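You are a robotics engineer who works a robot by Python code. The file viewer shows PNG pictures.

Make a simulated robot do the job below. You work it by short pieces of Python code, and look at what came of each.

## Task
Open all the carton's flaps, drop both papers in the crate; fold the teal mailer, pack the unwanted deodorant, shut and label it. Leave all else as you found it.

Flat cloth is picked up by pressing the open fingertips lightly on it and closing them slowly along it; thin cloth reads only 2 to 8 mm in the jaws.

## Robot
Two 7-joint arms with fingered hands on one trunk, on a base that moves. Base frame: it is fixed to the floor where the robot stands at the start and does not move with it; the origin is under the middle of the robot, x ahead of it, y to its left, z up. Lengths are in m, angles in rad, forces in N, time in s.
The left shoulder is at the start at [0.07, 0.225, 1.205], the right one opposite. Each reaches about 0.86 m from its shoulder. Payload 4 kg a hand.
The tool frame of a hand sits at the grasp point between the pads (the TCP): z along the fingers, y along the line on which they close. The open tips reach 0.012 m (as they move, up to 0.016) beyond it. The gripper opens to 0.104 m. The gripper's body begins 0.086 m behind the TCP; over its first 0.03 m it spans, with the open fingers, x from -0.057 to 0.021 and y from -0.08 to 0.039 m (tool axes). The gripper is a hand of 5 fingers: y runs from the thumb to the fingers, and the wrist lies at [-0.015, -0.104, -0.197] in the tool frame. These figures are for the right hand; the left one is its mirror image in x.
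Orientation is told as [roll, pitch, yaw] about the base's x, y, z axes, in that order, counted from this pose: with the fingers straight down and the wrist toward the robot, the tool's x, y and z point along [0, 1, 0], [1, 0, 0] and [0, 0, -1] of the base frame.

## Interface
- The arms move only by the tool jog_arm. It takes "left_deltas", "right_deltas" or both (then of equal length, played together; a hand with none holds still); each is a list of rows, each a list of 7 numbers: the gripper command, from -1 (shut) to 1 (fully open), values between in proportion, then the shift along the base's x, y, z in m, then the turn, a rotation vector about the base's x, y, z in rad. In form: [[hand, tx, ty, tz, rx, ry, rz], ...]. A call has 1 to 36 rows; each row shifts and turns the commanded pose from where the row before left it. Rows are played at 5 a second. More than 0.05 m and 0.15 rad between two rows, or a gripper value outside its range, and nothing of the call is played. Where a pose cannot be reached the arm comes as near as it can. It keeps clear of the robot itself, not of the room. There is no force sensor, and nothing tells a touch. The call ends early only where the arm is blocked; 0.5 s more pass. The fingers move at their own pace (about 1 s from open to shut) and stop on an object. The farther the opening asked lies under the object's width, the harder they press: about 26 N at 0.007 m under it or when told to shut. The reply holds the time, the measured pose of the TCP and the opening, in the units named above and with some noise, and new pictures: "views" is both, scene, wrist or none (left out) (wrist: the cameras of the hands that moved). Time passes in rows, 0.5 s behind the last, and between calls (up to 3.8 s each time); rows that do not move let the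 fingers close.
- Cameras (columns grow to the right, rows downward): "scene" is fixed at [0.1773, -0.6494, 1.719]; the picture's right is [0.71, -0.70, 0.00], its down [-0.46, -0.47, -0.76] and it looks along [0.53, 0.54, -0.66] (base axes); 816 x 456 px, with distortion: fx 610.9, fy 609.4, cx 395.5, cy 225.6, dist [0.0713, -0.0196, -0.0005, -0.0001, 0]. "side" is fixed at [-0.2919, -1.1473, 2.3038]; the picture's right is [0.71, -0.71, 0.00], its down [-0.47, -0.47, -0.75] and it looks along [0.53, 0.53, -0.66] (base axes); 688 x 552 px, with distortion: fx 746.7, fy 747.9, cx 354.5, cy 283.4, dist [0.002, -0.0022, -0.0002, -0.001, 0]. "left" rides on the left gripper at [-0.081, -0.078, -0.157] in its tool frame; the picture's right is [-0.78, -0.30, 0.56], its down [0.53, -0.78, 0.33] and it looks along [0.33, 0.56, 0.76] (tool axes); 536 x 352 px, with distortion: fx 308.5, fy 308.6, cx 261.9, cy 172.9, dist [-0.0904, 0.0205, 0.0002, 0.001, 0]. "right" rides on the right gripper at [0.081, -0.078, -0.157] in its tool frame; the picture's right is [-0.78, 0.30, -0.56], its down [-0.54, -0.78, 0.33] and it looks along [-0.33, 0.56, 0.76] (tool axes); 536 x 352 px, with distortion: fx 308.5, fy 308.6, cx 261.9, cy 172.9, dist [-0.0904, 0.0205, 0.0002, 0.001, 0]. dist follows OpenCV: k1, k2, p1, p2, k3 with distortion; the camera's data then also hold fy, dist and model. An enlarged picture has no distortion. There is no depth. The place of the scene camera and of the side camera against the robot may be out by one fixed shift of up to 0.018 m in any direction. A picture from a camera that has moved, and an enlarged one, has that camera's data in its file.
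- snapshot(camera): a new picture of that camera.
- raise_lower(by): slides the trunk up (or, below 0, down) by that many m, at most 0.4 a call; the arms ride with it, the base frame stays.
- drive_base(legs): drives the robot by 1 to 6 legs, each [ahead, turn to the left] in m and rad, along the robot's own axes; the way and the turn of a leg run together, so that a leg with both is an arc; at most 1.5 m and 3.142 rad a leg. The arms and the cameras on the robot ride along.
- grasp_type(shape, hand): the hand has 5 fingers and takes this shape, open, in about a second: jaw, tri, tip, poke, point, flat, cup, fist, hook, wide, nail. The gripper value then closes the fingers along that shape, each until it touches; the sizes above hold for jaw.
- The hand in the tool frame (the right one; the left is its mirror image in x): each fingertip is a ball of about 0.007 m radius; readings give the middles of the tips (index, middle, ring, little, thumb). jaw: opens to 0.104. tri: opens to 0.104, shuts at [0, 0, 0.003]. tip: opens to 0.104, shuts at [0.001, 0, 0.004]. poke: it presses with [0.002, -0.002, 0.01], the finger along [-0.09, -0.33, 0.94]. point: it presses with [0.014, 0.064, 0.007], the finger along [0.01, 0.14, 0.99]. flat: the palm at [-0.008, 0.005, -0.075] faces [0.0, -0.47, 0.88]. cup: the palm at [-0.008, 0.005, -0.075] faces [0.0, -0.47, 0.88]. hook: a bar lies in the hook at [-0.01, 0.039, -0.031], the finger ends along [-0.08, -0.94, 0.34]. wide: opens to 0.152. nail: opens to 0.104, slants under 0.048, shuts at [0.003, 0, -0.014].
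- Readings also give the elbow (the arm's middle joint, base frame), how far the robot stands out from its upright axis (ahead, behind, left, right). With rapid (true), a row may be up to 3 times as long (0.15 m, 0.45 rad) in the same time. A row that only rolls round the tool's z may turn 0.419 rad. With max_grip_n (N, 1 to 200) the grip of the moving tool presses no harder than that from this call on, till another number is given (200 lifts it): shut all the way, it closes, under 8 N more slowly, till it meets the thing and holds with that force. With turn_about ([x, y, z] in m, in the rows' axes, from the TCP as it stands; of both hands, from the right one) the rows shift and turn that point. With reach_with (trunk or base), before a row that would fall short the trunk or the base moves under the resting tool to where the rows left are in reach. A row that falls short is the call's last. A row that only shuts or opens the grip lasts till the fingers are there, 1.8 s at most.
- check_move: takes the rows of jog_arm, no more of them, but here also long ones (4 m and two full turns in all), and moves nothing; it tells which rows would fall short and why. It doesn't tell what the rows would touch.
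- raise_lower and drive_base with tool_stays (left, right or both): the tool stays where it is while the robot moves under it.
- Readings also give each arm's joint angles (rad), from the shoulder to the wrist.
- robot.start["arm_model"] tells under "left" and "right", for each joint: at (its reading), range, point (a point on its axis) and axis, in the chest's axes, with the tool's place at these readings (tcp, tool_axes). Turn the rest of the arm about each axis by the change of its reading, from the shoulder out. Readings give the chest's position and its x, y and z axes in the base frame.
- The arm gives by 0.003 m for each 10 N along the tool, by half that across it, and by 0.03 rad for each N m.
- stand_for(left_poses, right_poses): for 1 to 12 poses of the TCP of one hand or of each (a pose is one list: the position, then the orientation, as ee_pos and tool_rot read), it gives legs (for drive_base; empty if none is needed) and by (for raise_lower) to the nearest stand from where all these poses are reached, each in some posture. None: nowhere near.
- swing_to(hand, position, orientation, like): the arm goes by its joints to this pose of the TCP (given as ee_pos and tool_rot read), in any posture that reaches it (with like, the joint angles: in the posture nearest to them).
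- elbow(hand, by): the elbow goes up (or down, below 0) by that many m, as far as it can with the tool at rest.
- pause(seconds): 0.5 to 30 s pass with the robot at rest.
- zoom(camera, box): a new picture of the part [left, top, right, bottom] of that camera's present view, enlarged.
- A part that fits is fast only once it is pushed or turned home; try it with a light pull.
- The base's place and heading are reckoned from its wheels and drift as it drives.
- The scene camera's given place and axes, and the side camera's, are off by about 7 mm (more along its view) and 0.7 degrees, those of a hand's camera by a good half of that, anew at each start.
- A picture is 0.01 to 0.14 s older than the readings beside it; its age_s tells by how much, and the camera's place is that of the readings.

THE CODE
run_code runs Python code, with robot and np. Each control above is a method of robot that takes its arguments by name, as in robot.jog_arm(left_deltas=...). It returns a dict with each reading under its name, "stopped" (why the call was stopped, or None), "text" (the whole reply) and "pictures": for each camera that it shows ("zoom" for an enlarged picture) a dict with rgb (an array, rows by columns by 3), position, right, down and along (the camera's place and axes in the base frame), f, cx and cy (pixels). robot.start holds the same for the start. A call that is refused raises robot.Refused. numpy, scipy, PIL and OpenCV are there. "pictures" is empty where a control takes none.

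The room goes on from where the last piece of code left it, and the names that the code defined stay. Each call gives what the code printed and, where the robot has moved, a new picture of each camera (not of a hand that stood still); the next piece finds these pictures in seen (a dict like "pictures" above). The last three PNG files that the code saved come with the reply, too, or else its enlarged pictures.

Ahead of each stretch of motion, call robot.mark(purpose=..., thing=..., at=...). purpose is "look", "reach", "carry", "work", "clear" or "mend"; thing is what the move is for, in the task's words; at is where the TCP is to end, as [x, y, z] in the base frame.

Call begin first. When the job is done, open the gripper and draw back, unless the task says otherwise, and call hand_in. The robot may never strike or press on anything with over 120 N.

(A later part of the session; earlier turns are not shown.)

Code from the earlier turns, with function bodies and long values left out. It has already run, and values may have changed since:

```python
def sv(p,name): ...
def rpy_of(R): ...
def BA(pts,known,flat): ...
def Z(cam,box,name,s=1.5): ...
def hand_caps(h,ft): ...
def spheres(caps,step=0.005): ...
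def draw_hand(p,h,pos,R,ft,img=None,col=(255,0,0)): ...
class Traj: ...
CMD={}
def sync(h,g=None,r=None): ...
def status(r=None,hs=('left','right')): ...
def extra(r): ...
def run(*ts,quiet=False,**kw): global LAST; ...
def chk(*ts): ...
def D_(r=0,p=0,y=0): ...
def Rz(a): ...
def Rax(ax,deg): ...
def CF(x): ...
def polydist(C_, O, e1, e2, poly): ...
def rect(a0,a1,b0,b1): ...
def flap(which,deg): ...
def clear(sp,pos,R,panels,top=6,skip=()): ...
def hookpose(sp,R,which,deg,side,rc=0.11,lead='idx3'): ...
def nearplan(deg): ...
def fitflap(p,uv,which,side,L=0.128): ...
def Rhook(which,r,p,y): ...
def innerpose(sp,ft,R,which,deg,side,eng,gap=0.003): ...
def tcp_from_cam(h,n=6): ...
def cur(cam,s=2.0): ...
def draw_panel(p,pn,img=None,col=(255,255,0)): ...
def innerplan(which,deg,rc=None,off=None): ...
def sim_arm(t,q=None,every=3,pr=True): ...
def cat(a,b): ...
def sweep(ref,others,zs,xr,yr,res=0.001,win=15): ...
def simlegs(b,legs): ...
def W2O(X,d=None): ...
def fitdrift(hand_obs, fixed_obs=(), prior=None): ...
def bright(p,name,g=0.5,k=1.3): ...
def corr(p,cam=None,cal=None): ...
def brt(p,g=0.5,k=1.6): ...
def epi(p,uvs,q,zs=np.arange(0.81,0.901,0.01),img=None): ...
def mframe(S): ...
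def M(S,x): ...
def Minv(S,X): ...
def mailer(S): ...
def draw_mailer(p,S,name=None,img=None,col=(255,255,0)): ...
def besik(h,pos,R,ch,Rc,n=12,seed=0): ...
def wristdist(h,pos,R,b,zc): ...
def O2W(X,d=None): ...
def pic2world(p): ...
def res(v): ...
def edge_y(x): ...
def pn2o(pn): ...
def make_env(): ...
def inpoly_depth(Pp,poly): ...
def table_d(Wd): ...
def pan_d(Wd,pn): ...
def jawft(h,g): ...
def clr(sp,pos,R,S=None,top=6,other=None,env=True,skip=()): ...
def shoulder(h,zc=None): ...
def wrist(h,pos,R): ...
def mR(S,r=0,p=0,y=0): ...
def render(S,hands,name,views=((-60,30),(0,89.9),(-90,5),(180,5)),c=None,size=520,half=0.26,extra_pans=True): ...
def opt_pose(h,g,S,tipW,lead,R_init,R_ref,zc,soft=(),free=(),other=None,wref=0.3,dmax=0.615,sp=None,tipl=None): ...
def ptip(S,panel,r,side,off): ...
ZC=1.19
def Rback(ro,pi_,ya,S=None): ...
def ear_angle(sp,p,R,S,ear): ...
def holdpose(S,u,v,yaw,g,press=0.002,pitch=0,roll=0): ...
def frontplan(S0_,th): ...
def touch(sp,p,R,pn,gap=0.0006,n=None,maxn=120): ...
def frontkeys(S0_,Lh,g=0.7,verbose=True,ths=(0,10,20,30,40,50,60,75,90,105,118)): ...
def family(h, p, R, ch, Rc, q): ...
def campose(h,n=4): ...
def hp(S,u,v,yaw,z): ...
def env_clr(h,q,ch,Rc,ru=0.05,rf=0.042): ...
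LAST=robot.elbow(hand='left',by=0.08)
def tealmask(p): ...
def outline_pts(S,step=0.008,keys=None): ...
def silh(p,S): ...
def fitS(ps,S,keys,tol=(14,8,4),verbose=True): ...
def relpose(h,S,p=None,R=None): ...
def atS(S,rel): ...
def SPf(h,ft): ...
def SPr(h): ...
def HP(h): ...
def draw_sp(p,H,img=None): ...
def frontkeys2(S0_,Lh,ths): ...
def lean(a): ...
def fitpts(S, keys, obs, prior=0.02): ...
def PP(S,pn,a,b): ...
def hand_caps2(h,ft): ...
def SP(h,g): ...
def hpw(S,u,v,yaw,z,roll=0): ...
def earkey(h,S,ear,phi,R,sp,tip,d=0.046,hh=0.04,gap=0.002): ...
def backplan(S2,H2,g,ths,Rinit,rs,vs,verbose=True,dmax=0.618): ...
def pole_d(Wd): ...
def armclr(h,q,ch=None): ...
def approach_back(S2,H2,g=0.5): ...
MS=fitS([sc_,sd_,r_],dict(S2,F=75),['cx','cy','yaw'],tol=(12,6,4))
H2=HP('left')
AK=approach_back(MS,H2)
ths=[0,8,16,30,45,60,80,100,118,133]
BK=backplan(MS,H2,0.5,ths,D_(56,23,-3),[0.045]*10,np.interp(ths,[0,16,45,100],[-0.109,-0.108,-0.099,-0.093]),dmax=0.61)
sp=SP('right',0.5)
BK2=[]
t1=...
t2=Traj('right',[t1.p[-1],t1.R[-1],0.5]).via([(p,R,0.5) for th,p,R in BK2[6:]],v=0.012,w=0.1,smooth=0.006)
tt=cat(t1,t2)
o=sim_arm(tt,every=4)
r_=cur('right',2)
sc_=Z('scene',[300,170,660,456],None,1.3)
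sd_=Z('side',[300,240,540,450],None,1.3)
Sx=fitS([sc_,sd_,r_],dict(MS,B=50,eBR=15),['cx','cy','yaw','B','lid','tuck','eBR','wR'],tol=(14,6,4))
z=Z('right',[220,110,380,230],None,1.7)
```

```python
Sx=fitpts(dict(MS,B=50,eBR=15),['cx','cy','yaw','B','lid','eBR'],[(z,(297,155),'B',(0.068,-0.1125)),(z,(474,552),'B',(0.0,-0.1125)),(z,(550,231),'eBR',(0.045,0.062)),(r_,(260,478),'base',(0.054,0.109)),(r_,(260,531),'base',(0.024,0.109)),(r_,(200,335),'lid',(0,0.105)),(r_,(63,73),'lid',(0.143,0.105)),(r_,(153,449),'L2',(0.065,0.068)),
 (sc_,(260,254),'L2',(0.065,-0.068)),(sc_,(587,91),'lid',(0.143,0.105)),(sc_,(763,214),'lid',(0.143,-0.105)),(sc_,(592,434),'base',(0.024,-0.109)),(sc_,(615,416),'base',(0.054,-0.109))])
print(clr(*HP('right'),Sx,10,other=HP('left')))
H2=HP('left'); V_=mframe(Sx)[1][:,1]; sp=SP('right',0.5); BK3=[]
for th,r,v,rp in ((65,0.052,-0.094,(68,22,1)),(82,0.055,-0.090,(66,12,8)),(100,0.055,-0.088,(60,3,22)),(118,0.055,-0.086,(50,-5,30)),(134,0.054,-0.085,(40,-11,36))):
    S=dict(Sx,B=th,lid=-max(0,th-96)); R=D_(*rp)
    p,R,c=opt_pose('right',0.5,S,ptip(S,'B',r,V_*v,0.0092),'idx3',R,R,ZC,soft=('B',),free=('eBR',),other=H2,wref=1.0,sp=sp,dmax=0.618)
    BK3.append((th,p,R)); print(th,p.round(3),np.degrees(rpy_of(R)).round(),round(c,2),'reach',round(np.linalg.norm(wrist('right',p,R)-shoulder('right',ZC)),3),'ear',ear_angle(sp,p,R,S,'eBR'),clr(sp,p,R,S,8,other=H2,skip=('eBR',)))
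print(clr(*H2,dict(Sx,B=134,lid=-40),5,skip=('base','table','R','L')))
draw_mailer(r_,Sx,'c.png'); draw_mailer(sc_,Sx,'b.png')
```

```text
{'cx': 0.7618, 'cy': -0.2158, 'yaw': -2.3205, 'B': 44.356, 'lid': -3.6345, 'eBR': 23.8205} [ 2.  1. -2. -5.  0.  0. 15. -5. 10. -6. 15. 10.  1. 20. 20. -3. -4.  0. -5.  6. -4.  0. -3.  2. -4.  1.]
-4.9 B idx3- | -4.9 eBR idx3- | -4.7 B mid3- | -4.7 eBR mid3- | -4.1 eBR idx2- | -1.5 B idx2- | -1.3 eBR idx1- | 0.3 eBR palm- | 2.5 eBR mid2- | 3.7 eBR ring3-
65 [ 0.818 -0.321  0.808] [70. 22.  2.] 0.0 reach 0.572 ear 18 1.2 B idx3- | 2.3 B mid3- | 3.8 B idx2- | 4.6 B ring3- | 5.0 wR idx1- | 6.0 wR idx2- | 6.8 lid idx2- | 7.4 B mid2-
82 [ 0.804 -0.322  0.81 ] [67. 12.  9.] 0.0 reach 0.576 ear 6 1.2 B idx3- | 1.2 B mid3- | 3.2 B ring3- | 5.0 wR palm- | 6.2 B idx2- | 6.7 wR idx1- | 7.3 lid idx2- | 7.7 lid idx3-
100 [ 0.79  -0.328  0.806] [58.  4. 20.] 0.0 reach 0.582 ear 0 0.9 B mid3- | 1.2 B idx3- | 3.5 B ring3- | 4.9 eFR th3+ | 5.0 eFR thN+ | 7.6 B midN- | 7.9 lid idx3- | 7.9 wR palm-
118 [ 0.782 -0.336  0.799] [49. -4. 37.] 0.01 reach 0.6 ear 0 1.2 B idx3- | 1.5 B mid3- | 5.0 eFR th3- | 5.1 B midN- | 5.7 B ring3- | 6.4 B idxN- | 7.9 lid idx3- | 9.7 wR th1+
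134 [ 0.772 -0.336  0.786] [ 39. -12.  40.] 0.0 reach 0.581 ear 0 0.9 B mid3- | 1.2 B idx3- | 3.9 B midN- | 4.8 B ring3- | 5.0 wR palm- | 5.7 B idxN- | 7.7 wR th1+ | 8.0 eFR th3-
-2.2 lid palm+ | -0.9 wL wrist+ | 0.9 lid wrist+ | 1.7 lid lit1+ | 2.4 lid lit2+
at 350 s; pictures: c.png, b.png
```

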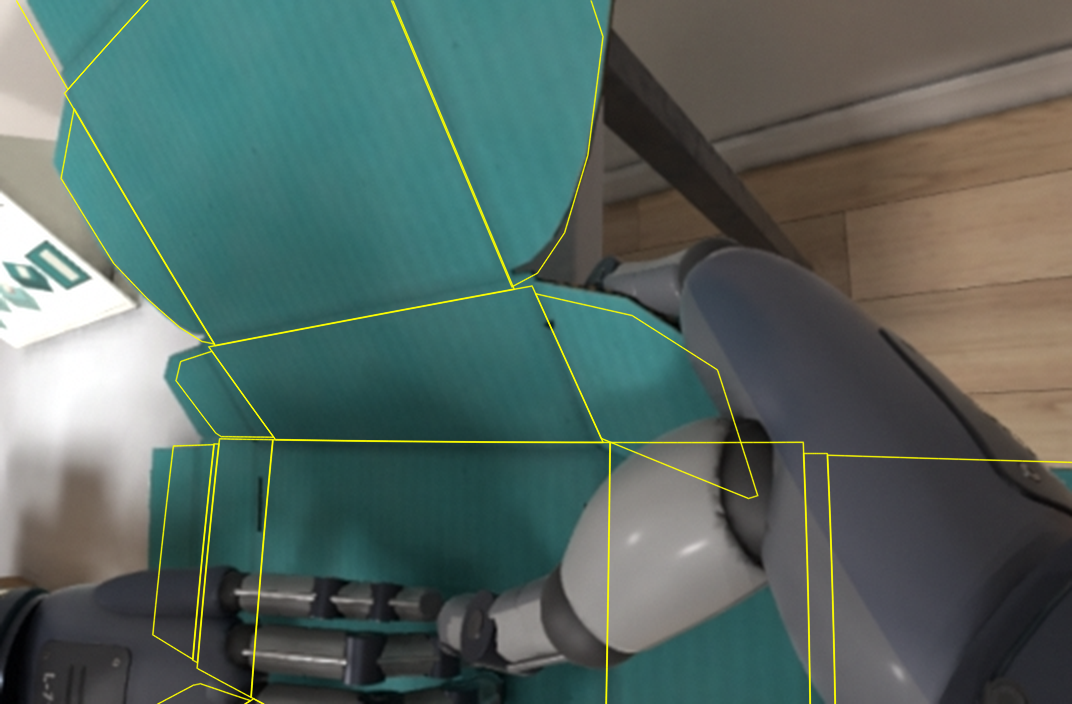

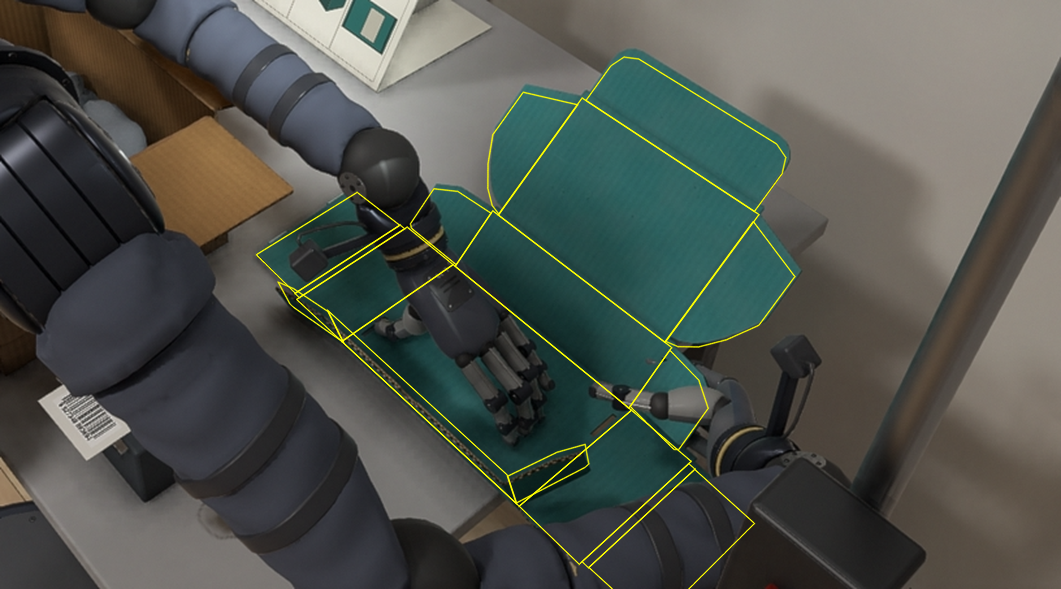

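```python
obs=[(z,(297,155),'B',(0.068,-0.1125)),(z,(474,552),'B',(0.0,-0.1125)),(z,(550,231),'eBR',(0.045,0.062)),(r_,(260,478),'base',(0.054,0.109)),(r_,(260,531),'base',(0.024,0.109)),(r_,(200,335),'lid',(0,0.105)),(r_,(63,73),'lid',(0.143,0.105)),(r_,(153,449),'L2',(0.065,0.068)),
 (sc_,(260,254),'L2',(0.065,-0.068)),(sc_,(587,91),'lid',(0.143,0.105)),(sc_,(763,214),'lid',(0.143,-0.105)),(sc_,(592,434),'base',(0.024,-0.109)),(sc_,(615,416),'base',(0.054,-0.109))]
Sy=fitpts(Sx,['cx','cy','yaw','z','pitch','roll','B','lid','eBR'],obs)
print(LAST['left_ee_pos'],LAST['left_tool_rot'],LAST['left_fingertips'],CMD['left'][0])
l_=cur('left',2); draw_mailer(l_,Sy,'a.png'); draw_mailer(r_,Sy,'b.png'); draw_mailer(sc_,Sy,'c.png')
```

```text
{'cx': 0.76, 'cy': -0.2195, 'yaw': -2.1169, 'z': 0.7565, 'pitch': -2.9442, 'roll': 1.2582, 'B': 41.0275, 'lid': -7.1977, 'eBR': 26.8428} [  0. -10.  -3.   1.   1.   1.   2.  -1.  -0.  -1.  -2.   9.  -1.   4.   2.  -1.  -4.  -1.   2.   5.   4.   2.   0.   3.  -1.   1.]
[0.7285, -0.2004, 0.7486] [0.008, -0.037, -1.577] [[-0.0058, 0.0818, -0.0154], [0.0112, 0.0823, -0.0126], [0.0265, 0.0836, -0.0172], [0.0459, 0.078, -0.0382], [-0.0013, -0.0845, -0.0156]] [ 0.7299 -0.1984  0.7368]
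at 354 s; pictures: a.png, b.png, c.png
```

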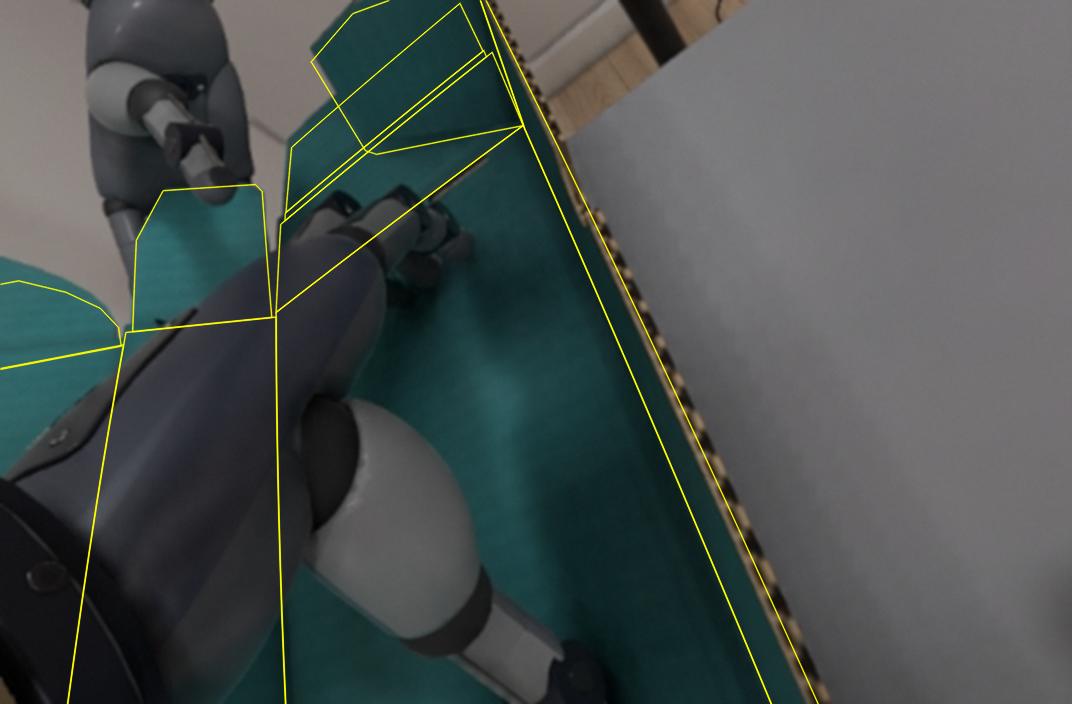

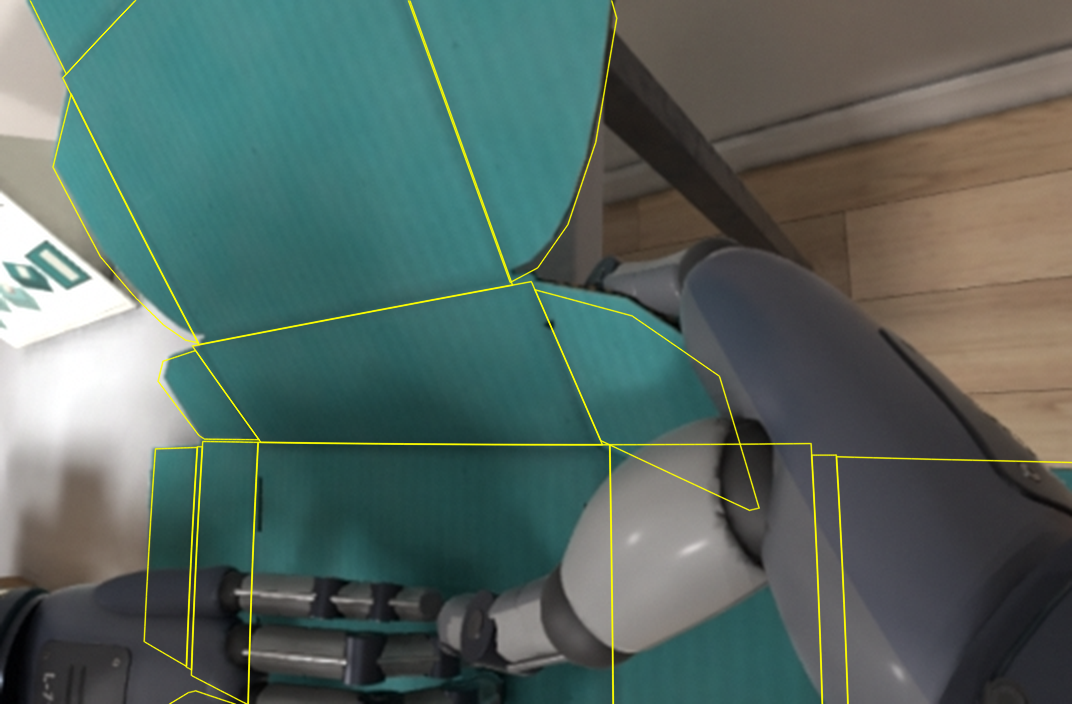

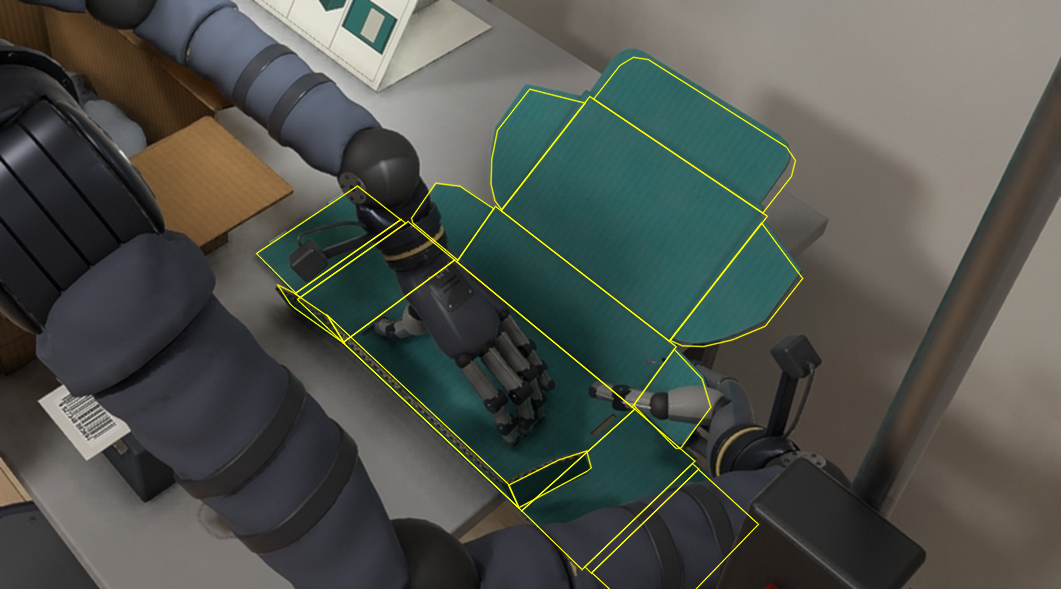

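```python
MS.update(cx=0.7615,cy=-0.2178,yaw=-2.4); V_=mframe(MS)[1][:,1]; BK3=[]
for th,r,v,rp in ((54,0.057,-0.093,(69,26,0)),(68,0.058,-0.090,(69,20,2)),(85,0.058,-0.088,(66,12,9)),(103,0.057,-0.086,(59,4,21)),(122,0.056,-0.085,(49,-4,34)),(140,0.055,-0.085,(39,-11,40))):
    S=dict(MS,B=th,lid=-max(0,th-98)); R=D_(*rp)
    p,R,c=opt_pose('right',0.5,S,ptip(S,'B',r,V_*v,0.0092),'idx3',R,R,ZC,soft=('B',),free=('eBR','wR'),other=H2,wref=1.5,sp=sp,dmax=0.618)
    BK3.append((th,p,R)); print(th,p.round(3),np.degrees(rpy_of(R)).round(),round(c,2),'reach',round(np.linalg.norm(wrist('right',p,R)-shoulder('right',ZC)),3),'ear',ear_angle(sp,p,R,S,'eBR'),'wing',ear_angle(sp,p,R,S,'wR'),clr(sp,p,R,S,8,other=H2,skip=('eBR',)))
t1=Traj('right').via([(p,R,0.5) for th,p,R in BK3[:4]],v=0.011,w=0.1,smooth=0.005)
t2=Traj('right',[t1.p[-1],t1.R[-1],0.5]).via([(p,R,0.5) for th,p,R in BK3[4:]],v=0.011,w=0.1,smooth=0.005)
tt=cat(t1,t2); o=sim_arm(tt,pr=False); print([armclr('right',q)[0] for q,e in o]); chk(tt)
assert min(armclr('right',q)[0] for q,e in o)>15
run(t1); print(LAST['right_fingertips'],LAST['left_ee_pos'],LAST['left_tool_rot'],armclr('right',np.array(LAST['right_joint angles'])))
r_=cur('right',2); sc_=Z('scene',[300,170,660,456],None,1.3); sd_=Z('side',[300,240,540,450],None,1.3)
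Sx=dict(MS,B=93,eBR=15)
draw_mailer(r_,Sx,'a.png'); draw_mailer(sc_,Sx,'b.png'); draw_mailer(sd_,Sx,'c.png')
```

```text
54 [ 0.83  -0.324  0.81 ] [74. 29.  5.] 0.01 reach 0.595 ear 16 wing 0 1.2 B idx3- | 3.3 wR idx1- | 3.8 B mid3- | 3.9 B idx2- | 4.5 wR idx2- | 4.6 lid idx2- | 5.7 lid idx3- | 6.4 wR idx3-
68 [ 0.818 -0.32   0.814] [70. 21.  4.] 0.0 reach 0.575 ear 14 wing 0 1.2 B idx3- | 1.8 wR idx1- | 2.0 B mid3- | 4.1 wR palm- | 4.3 B ring3- | 4.5 B idx2- | 4.9 lid idx2- | 5.0 wR idx2-
85 [ 0.802 -0.322  0.813] [66. 11.  9.] 0.0 reach 0.572 ear 6 wing 0 0.9 B mid3- | 1.2 B idx3- | 2.0 wR palm- | 2.7 B ring3- | 5.6 lid idx3- | 5.6 wR idx1- | 6.6 B idx2- | 6.8 lid idx2-
103 [ 0.786 -0.327  0.809] [55.  3. 19.] 0.01 reach 0.565 ear 0 wing 0 0.4 B mid3- | 1.2 B idx3- | 1.6 wR palm- | 2.6 B ring3- | 4.8 eFR th3+ | 6.3 lid idx3- | 6.9 B midN- | 7.1 eFR th2+
122 [ 0.778 -0.338  0.798] [48. -4. 38.] 0.01 reach 0.597 ear 0 wing 0 0.9 B mid3- | 1.2 B idx3- | 4.2 B midN- | 4.8 B ring3- | 5.0 eFR th3- | 6.0 B idxN- | 6.7 wR th1+ | 7.1 lid idx3-
140 [ 0.767 -0.339  0.783] [ 35. -13.  42.] 0.01 reach 0.572 ear 0 wing 0 0.7 B mid3- | 1.2 B idx3- | 3.2 B midN- | 3.4 wR palm- | 4.1 wR th1+ | 4.5 B ring3- | 5.2 B idxN- | 7.5 B ringN-
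[68, 71, 76, 72, 68, 66, 63, 63, 62, 62, 62, 63, 66, 69, 73, 73, 68, 64, 62]
check(18 rows, step 1): every row is in reach
right fingertips at the last pose, as now bent (base frame): [[0.796, -0.304, 0.792], [0.807, -0.313, 0.783], [0.819, -0.323, 0.777], [0.833, -0.339, 0.78], [0.733, -0.368, 0.769]]
TEXT: ["right joints allow a turn about the tool's z of: [2.618, -0.698]"]
t 360.5 stopped None chest [0.3443, 0.0569, 1.1922] base [0.3462, 0.0575, -0.084]
  right jaw pos [0.7883, -0.3278, 0.8099] rpy [55.1  3.6 18. ] gap 0.0792 err mm [ 2.1 -0.7  1.3] deg [-0.   0.2 -0.5]
    q [0.286, 0.693, 0.017, 1.101, 1.71, -1.525, -0.4] elbow [0.4687, -0.3902, 0.9573]
[[0.0076, 0.0456, 0.0046], [-0.0114, 0.0459, 0.0038], [-0.0276, 0.0471, 0.0], [-0.0432, 0.0462, -0.0141], [-0.0006, -0.0473, 0.0034]] [0.727, -0.2015, 0.7443] [0.004, -0.027, -1.581] (63, 184)
at 361 s; pictures: scene, right, side, a.png, b.png, c.png
```

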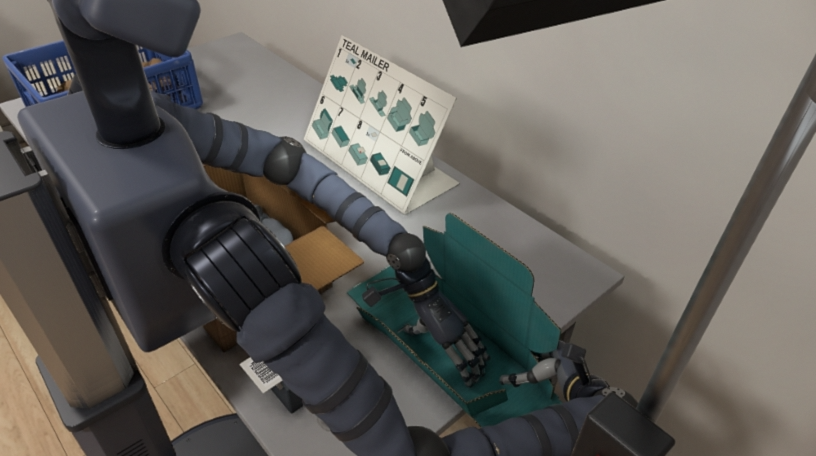

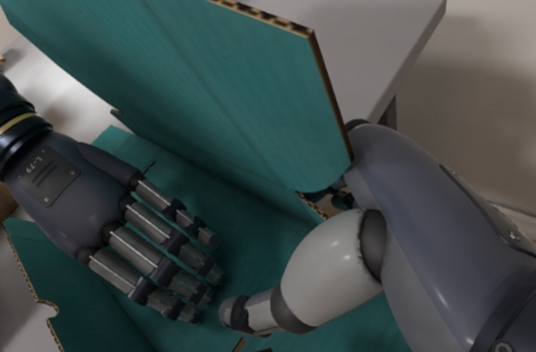

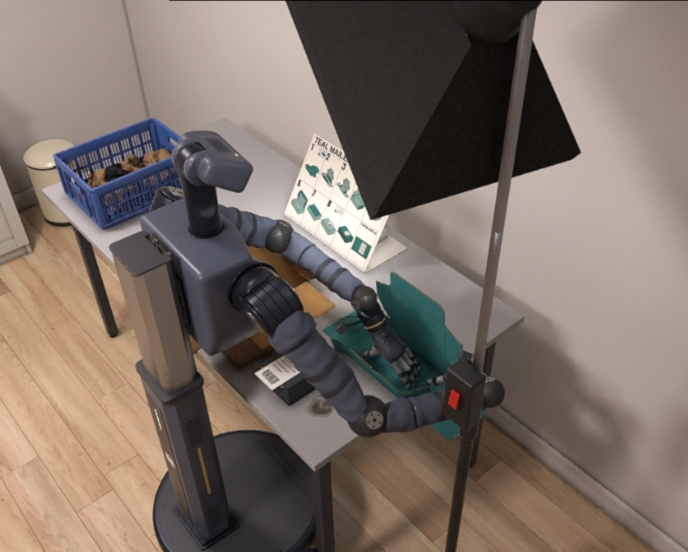

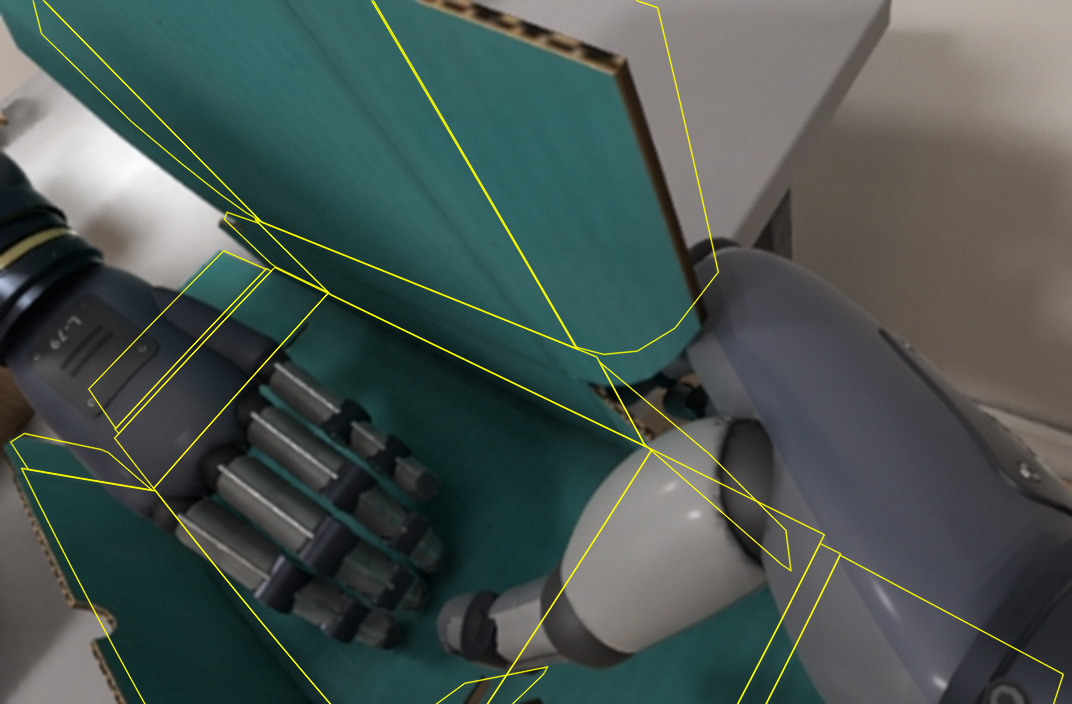

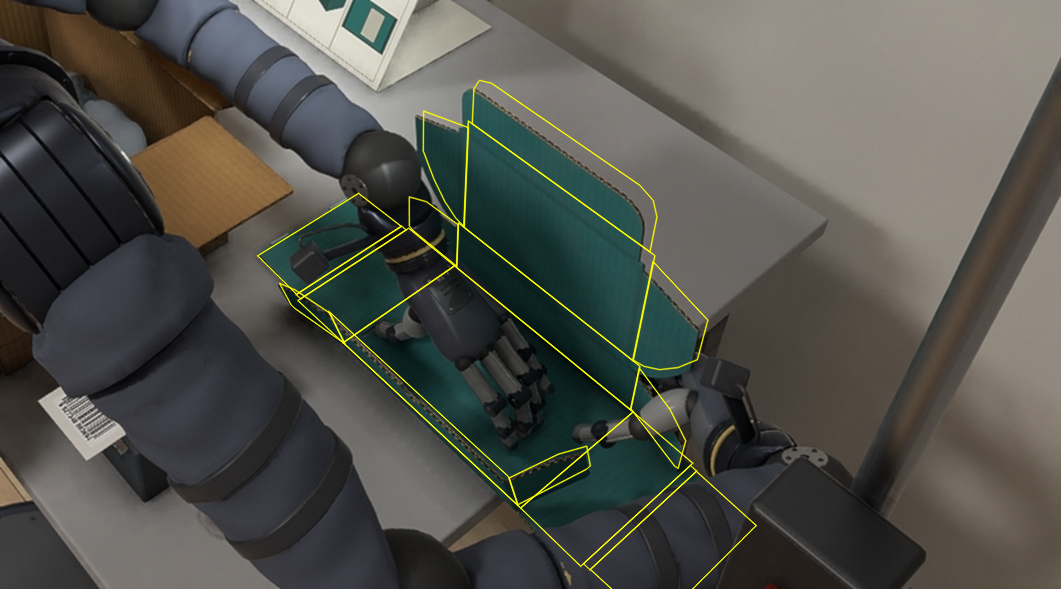

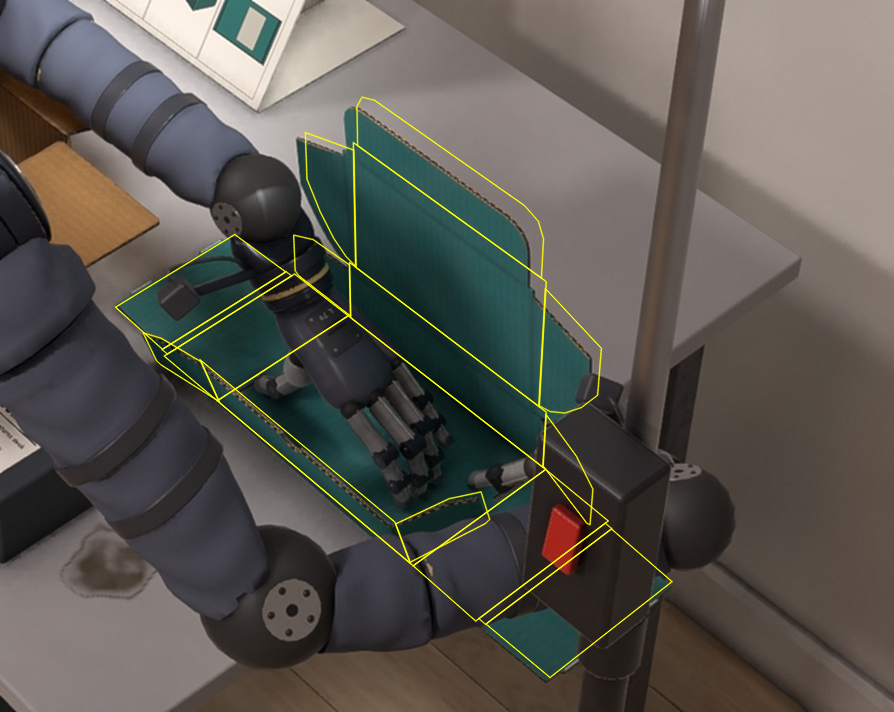

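```python
Sx=fitS([sc_,sd_],dict(MS,B=98,eBR=10),['B','lid'],tol=(10,6,4))
for i,(p,R) in enumerate(zip(t2.p,t2.R)):
    print(i,Minv(MS,p+R@jawft('right',0.5)[4]).round(3),clr(sp,p,R,dict(MS,B=90),3,other=H2,skip=('B','eBR','lid','wR','tuck')))
print(Minv(MS,PP(MS,'eFR',0.07,0.049)),Minv(MS,PP(MS,'eFR',0.07,0.005)))
draw_mailer(r_,Sx,'a.png')
```

```text
{'B': 94.8709, 'lid': 2.8559} inliers 182 of 413
0 [-0.015 -0.123  0.059] 4.8 eFR th3+ | 7.1 eFR th2+ | 7.3 eFR thN+
1 [-0.016 -0.127  0.056] 1.8 eFR th3+ | 3.3 eFR thN+ | 6.3 eFR th2+
2 [-0.016 -0.133  0.052] -3.4 eFR th3+ | -2.0 eFR thN- | 7.0 eFR th2-
3 [-0.016 -0.139  0.048] -3.3 eFR th3- | 3.5 eFR thN- | 9.5 eFR th2-
4 [-0.016 -0.145  0.044] 1.8 eFR th3- | 10.2 eFR thN- | 13.1 eFR th2-
5 [-0.016 -0.149  0.038] 5.3 eFR th3- | 14.3 eFR th2- | 15.1 eFR thN-
6 [-0.019 -0.15   0.03 ] 7.3 eFR th3- | 13.1 eFR th2- | 18.0 eFR thN-
7 [-0.021 -0.152  0.023] 10.0 eFR th3- | 13.4 eFR th2- | 14.2 R thN+
8 [-0.022 -0.152  0.019] 10.7 R thN+ | 11.2 eFR th3- | 12.3 R th3+
[-0.025  -0.1353  0.0662] [-0.0122 -0.1353  0.0241]
at 361 s; pictures: a.png
```

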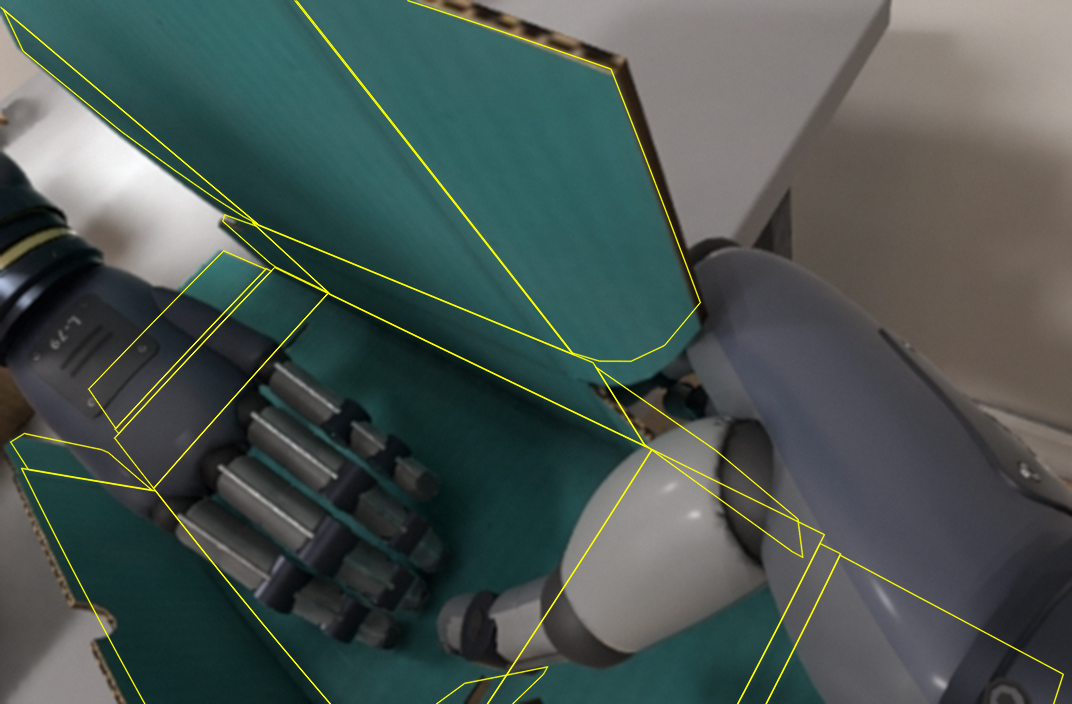

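```python
g2=0.1; sp2=SP('right',g2); K=[]
for (th,p,R),g in zip(BK3[3:],(0.25,g2,g2)):
    K.append((p+R@(jawft('right',0.5)[0]-jawft('right',g)[0]),R,g))
K[0]=(K[0][0]+[-0.002,0,0],K[0][1],K[0][2])
t2=Traj('right').via(K,v=0.011,w=0.1,smooth=0.005)
for i,(p,R,g) in enumerate(zip(t2.p,t2.R,t2.g)):
    th=np.interp(i,[0,1,len(t2)],[100,103,138]); print(i,round(g,2),clr(SP('right',g),p,R,dict(MS,B=th,lid=98-th,eBR=5),6,other=H2))
assert min(armclr('right',q)[0] for q,e in sim_arm(t2,pr=False))>15
robot.mark(purpose='work',thing='teal mailer (crease the back wall)',at=[float(x) for x in t2.p[-1]])
run(t2); print(LAST['right_fingertips'],LAST['left_ee_pos'],LAST['left_tool_rot'])
r1=cur('right',2); sd1=Z('side',[300,240,540,450],None,1.3); l1=cur('left',2)
sv(r1,'a.png'); draw_mailer(sd1,dict(MS,B=135,lid=-40,eBR=5),'b.png'); draw_mailer(l1,dict(MS,B=135,lid=-40,eBR=5),'c.png')
```

```text
0 0.5 -1.9 B mid3- | -1.8 B idx3- | -0.5 wR palm- | 1.0 B ring3- | 2.7 eBR ring3- | 4.2 lid idx3-
1 0.25 -2.7 B mid3- | -2.1 B idx3- | -0.4 B ring3- | 1.1 eBR ring3- | 2.6 B midN- | 2.8 wR palm-
2 0.21 -0.7 B mid3- | -0.2 B idx3- | 2.1 B ring3- | 3.8 B midN- | 3.8 wR th1+ | 4.1 eBR ring3-
3 0.18 0.2 B mid3- | 0.5 B idx3- | 1.1 wR th1+ | 3.3 B ring3- | 3.9 B midN- | 5.5 B idxN-
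4 0.15 -0.4 wR th1+ | 0.8 B mid3- | 1.0 B idx3- | 3.6 B midN- | 4.3 B ring3- | 5.2 B idxN-
5 0.11 -1.4 wR th1+ | 0.9 B mid3- | 1.1 B idx3- | 2.9 B midN- | 4.2 B idxN- | 4.7 B ring3-
6 0.1 -1.5 wR th1+ | 0.5 B idx3- | 0.5 B mid3- | 2.2 B midN- | 3.2 B idxN- | 3.7 eFR thN+
7 0.1 -1.9 wR th1+ | -0.9 B idx3- | -0.6 B mid3- | -0.1 eFR thN- | 0.9 B midN- | 1.6 B idxN-
8 0.1 -2.7 wR th1+ | -2.4 B idx3- | -2.3 eFR th3- | -1.8 B mid3- | -0.4 B midN- | -0.0 B idxN-
9 0.1 -4.1 wR th1+ | -3.5 eFR th3- | -0.7 B idx3- | -0.6 B mid3- | 0.6 B midN- | 1.5 B idxN-
TEXT: ["right joints allow a turn about the tool's z of: [3.665, -0.698]"]
t 363.5 stopped None chest [0.3448, 0.0589, 1.1924] base [0.3462, 0.0575, -0.084]
  right jaw pos [0.7796, -0.3316, 0.7916] rpy [ 34.8 -13.8  41.5] gap 0.0585 err mm [4.9 1.1 6.4] deg [ 0.7 -0.7 -0.7]
    q [0.332, 0.682, -0.009, 1.058, 1.695, -1.616, -0.998] elbow [0.4825, -0.3849, 0.9544]
[[0.0069, 0.0401, 0.0036], [-0.0113, 0.0344, 0.0039], [-0.0265, 0.036, -0.0003], [-0.0429, 0.0387, -0.0122], [-0.0003, -0.0364, 0.0031]] [0.7258, -0.2005, 0.7458] [0.004, -0.024, -1.595]
at 365 s; pictures: scene, right, side, a.png, b.png, c.png
```

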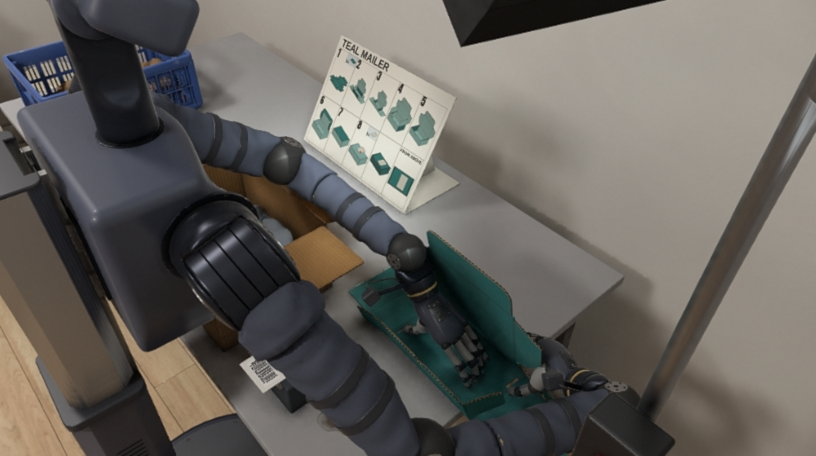

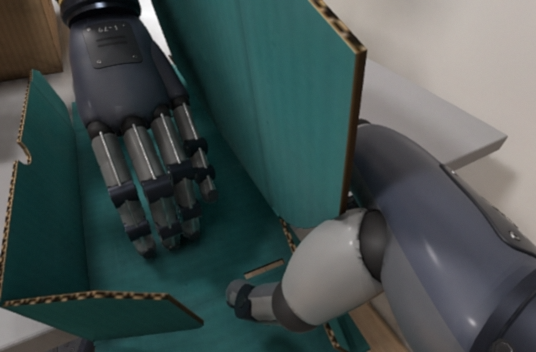

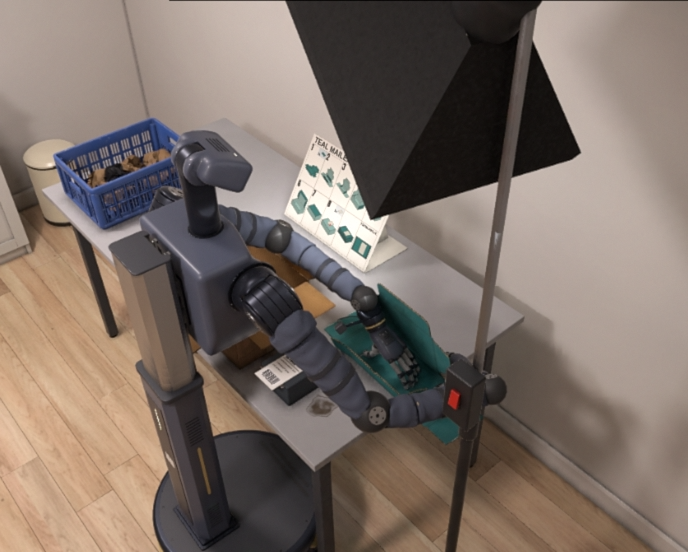

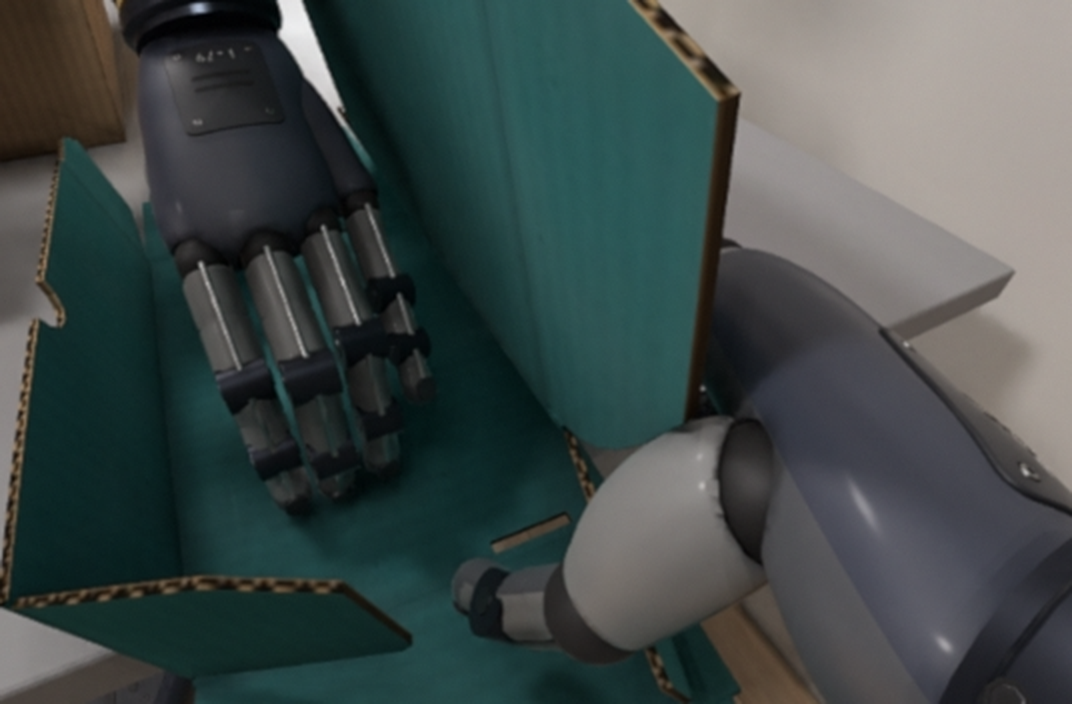

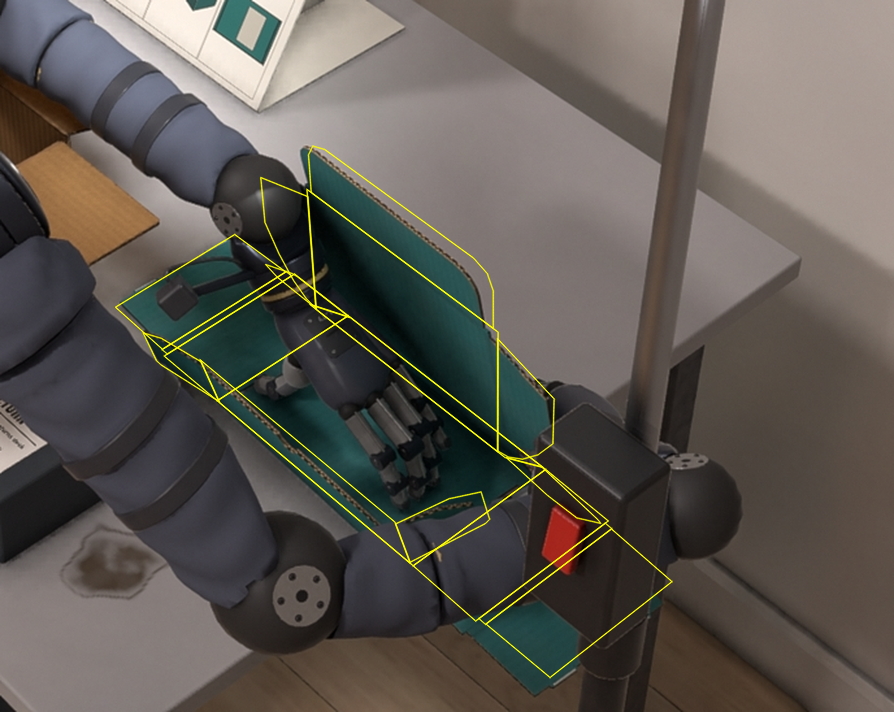

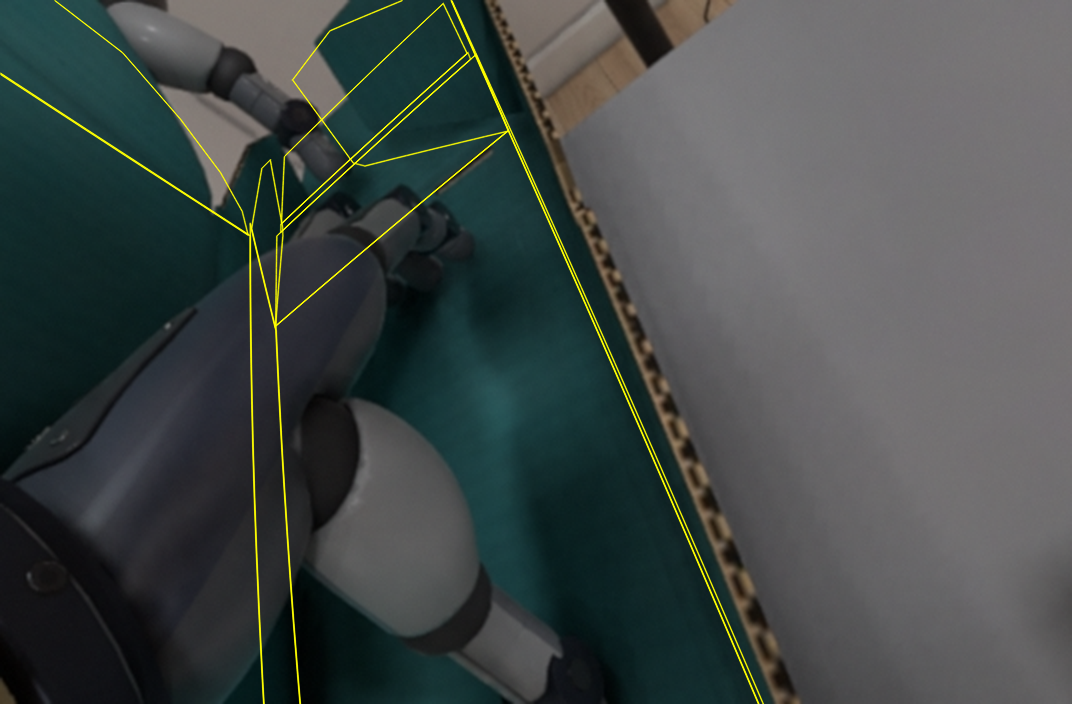

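```python
Sy=fitpts(dict(MS,B=125,lid=-25,eBR=10),['cx','cy','yaw','B','lid','wR','F','eFR'],[(r1,(494,548),'base',(0.024,-0.109)),(r1,(568,519),'base',(0.054,-0.109)),(r1,(566,430),'B',(0.068,-0.1125)),(r1,(730,95),'wR',(0.058,0.115)),(r1,(692,415),'wR',(0.058,0.062)),(r1,(8,603),'F',(0.068,-0.1125)),(r1,(64,142),'F',((0.068,-0.11),(0.068,0.2))),(r1,(343,587),'eFR',(0.07,0.049)),(r1,(200,580),'eFR',(0.045,0.062)),(sd1,(116,306),'L2',(0.065,-0.068)),(sd1,(380,205),'tuck',((0.062,-0.08),(0.062,0.08)))])
Vx=mframe(Sy)[1][:,1]; K=[]
for th,v,rp,g in ((108,-0.090,(45,-5,34),0.1),(88,-0.095,(52,2,24),0.2),(62,-0.102,(56,10,14),0.3)):
    S=dict(Sy,B=th,lid=-10,wR=0); R=D_(*rp); spg=SP('right',g)
    p,R,c=opt_pose('right',g,S,ptip(S,'B',0.052,Vx*v,0.011),'idx3',R,R,ZC,soft=('B',),free=('eBR',),other=H2,wref=1.5,sp=spg,dmax=0.618); K.append((p,R,g))
    print(th,p.round(3),np.degrees(rpy_of(R)).round(),round(np.linalg.norm(wrist('right',p,R)-shoulder('right',ZC)),3),clr(spg,p,R,S,8,other=H2))
t=Traj('right').via(K,v=0.016,w=0.12,smooth=0.005); print([clr(SP('right',g),p,R,Sy,1,skip=('B','eBR','lid','wR','tuck','R','base')) for p,R,g in zip(t.p,t.R,t.g)])
assert min(armclr('right',q)[0] for q,e in sim_arm(t,pr=False))>15
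robot.mark(purpose='clear',thing='teal mailer (back wall)',at=[float(x) for x in t.p[-1]])
run(t)
r_=cur('right',2); sc_=Z('scene',[300,170,660,456],None,1.3); sd_=Z('side',[300,240,540,450],None,1.3)
Sx=fitS([sc_,sd_],dict(Sy,B=66,lid=-10,wR=0),['B','lid','tuck'],tol=(30,14,6,4))
draw_mailer(r1,Sy,'a.png'); draw_mailer(r_,Sx,'b.png'); draw_mailer(sc_,Sx,'c.png')
```

```text
{'cx': 0.7564, 'cy': -0.22, 'yaw': -4.7732, 'B': 116.9269, 'lid': -13.6468, 'wR': -1.0416, 'F': 71.8187, 'eFR': 68.1881} [-3. -1. -2. -2. -0. -7.  0. 11.  2.  0. -7. -3.  2. -0. -1.  3.  2.  4. -3. -1.]
108 [ 0.792 -0.341  0.799] [45. -5. 34.] 0.594 3.0 B idx3- | 5.0 wR th1+ | 6.7 B idxN- | 6.9 B mid3- | 9.5 B midN- | 11.4 lid idx3- | 12.6 eBR mid3- | 14.2 B ring3-
88 [ 0.803 -0.344  0.802] [53.  2. 25.] 0.601 3.0 B idx3- | 5.0 wR palm- | 7.8 B mid3- | 9.2 B idxN- | 10.1 eBR mid3- | 11.3 lid idx3- | 12.1 B idx2- | 12.6 B midN-
62 [ 0.818 -0.347  0.796] [64. 12. 15.] 0.618 3.0 B idx3- | 4.9 wR idx1- | 5.9 wR palm- | 7.0 eBR idx3- | 7.8 B idx2- | 7.8 eBR idx2- | 8.9 wR idx2- | 9.6 B mid3-
['7.8 eFR th3+', '10.5 eFR thN+', '17.2 eFR thN+', '23.7 eFR thN+', '27.4 eFR thN+', '28.5 table ringN+', '27.2 table ringN+', '25.6 table midN+', '24.5 table midN+']
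TEXT: ["right joints allow a turn about the tool's z of: [1.92, -0.175]"]
t 367.1 stopped None chest [0.3458, 0.0585, 1.1916] base [0.3462, 0.0575, -0.084]
  right jaw pos [0.8177, -0.3462, 0.7963] rpy [64.3 11.4 15.1] gap 0.0676 err mm [-0.1  0.5 -0. ] deg [ 0.  -0.1  0. ]
    q [0.552, 0.642, -0.065, 0.66, 1.655, -1.627, -0.412] elbow [0.5333, -0.3841, 0.9774]
{'B': 49.3094, 'lid': 0.9011, 'tuck': 4.2448} inliers 195 of 453
at 368 s; pictures: scene, right, side, a.png, b.png, c.png
```

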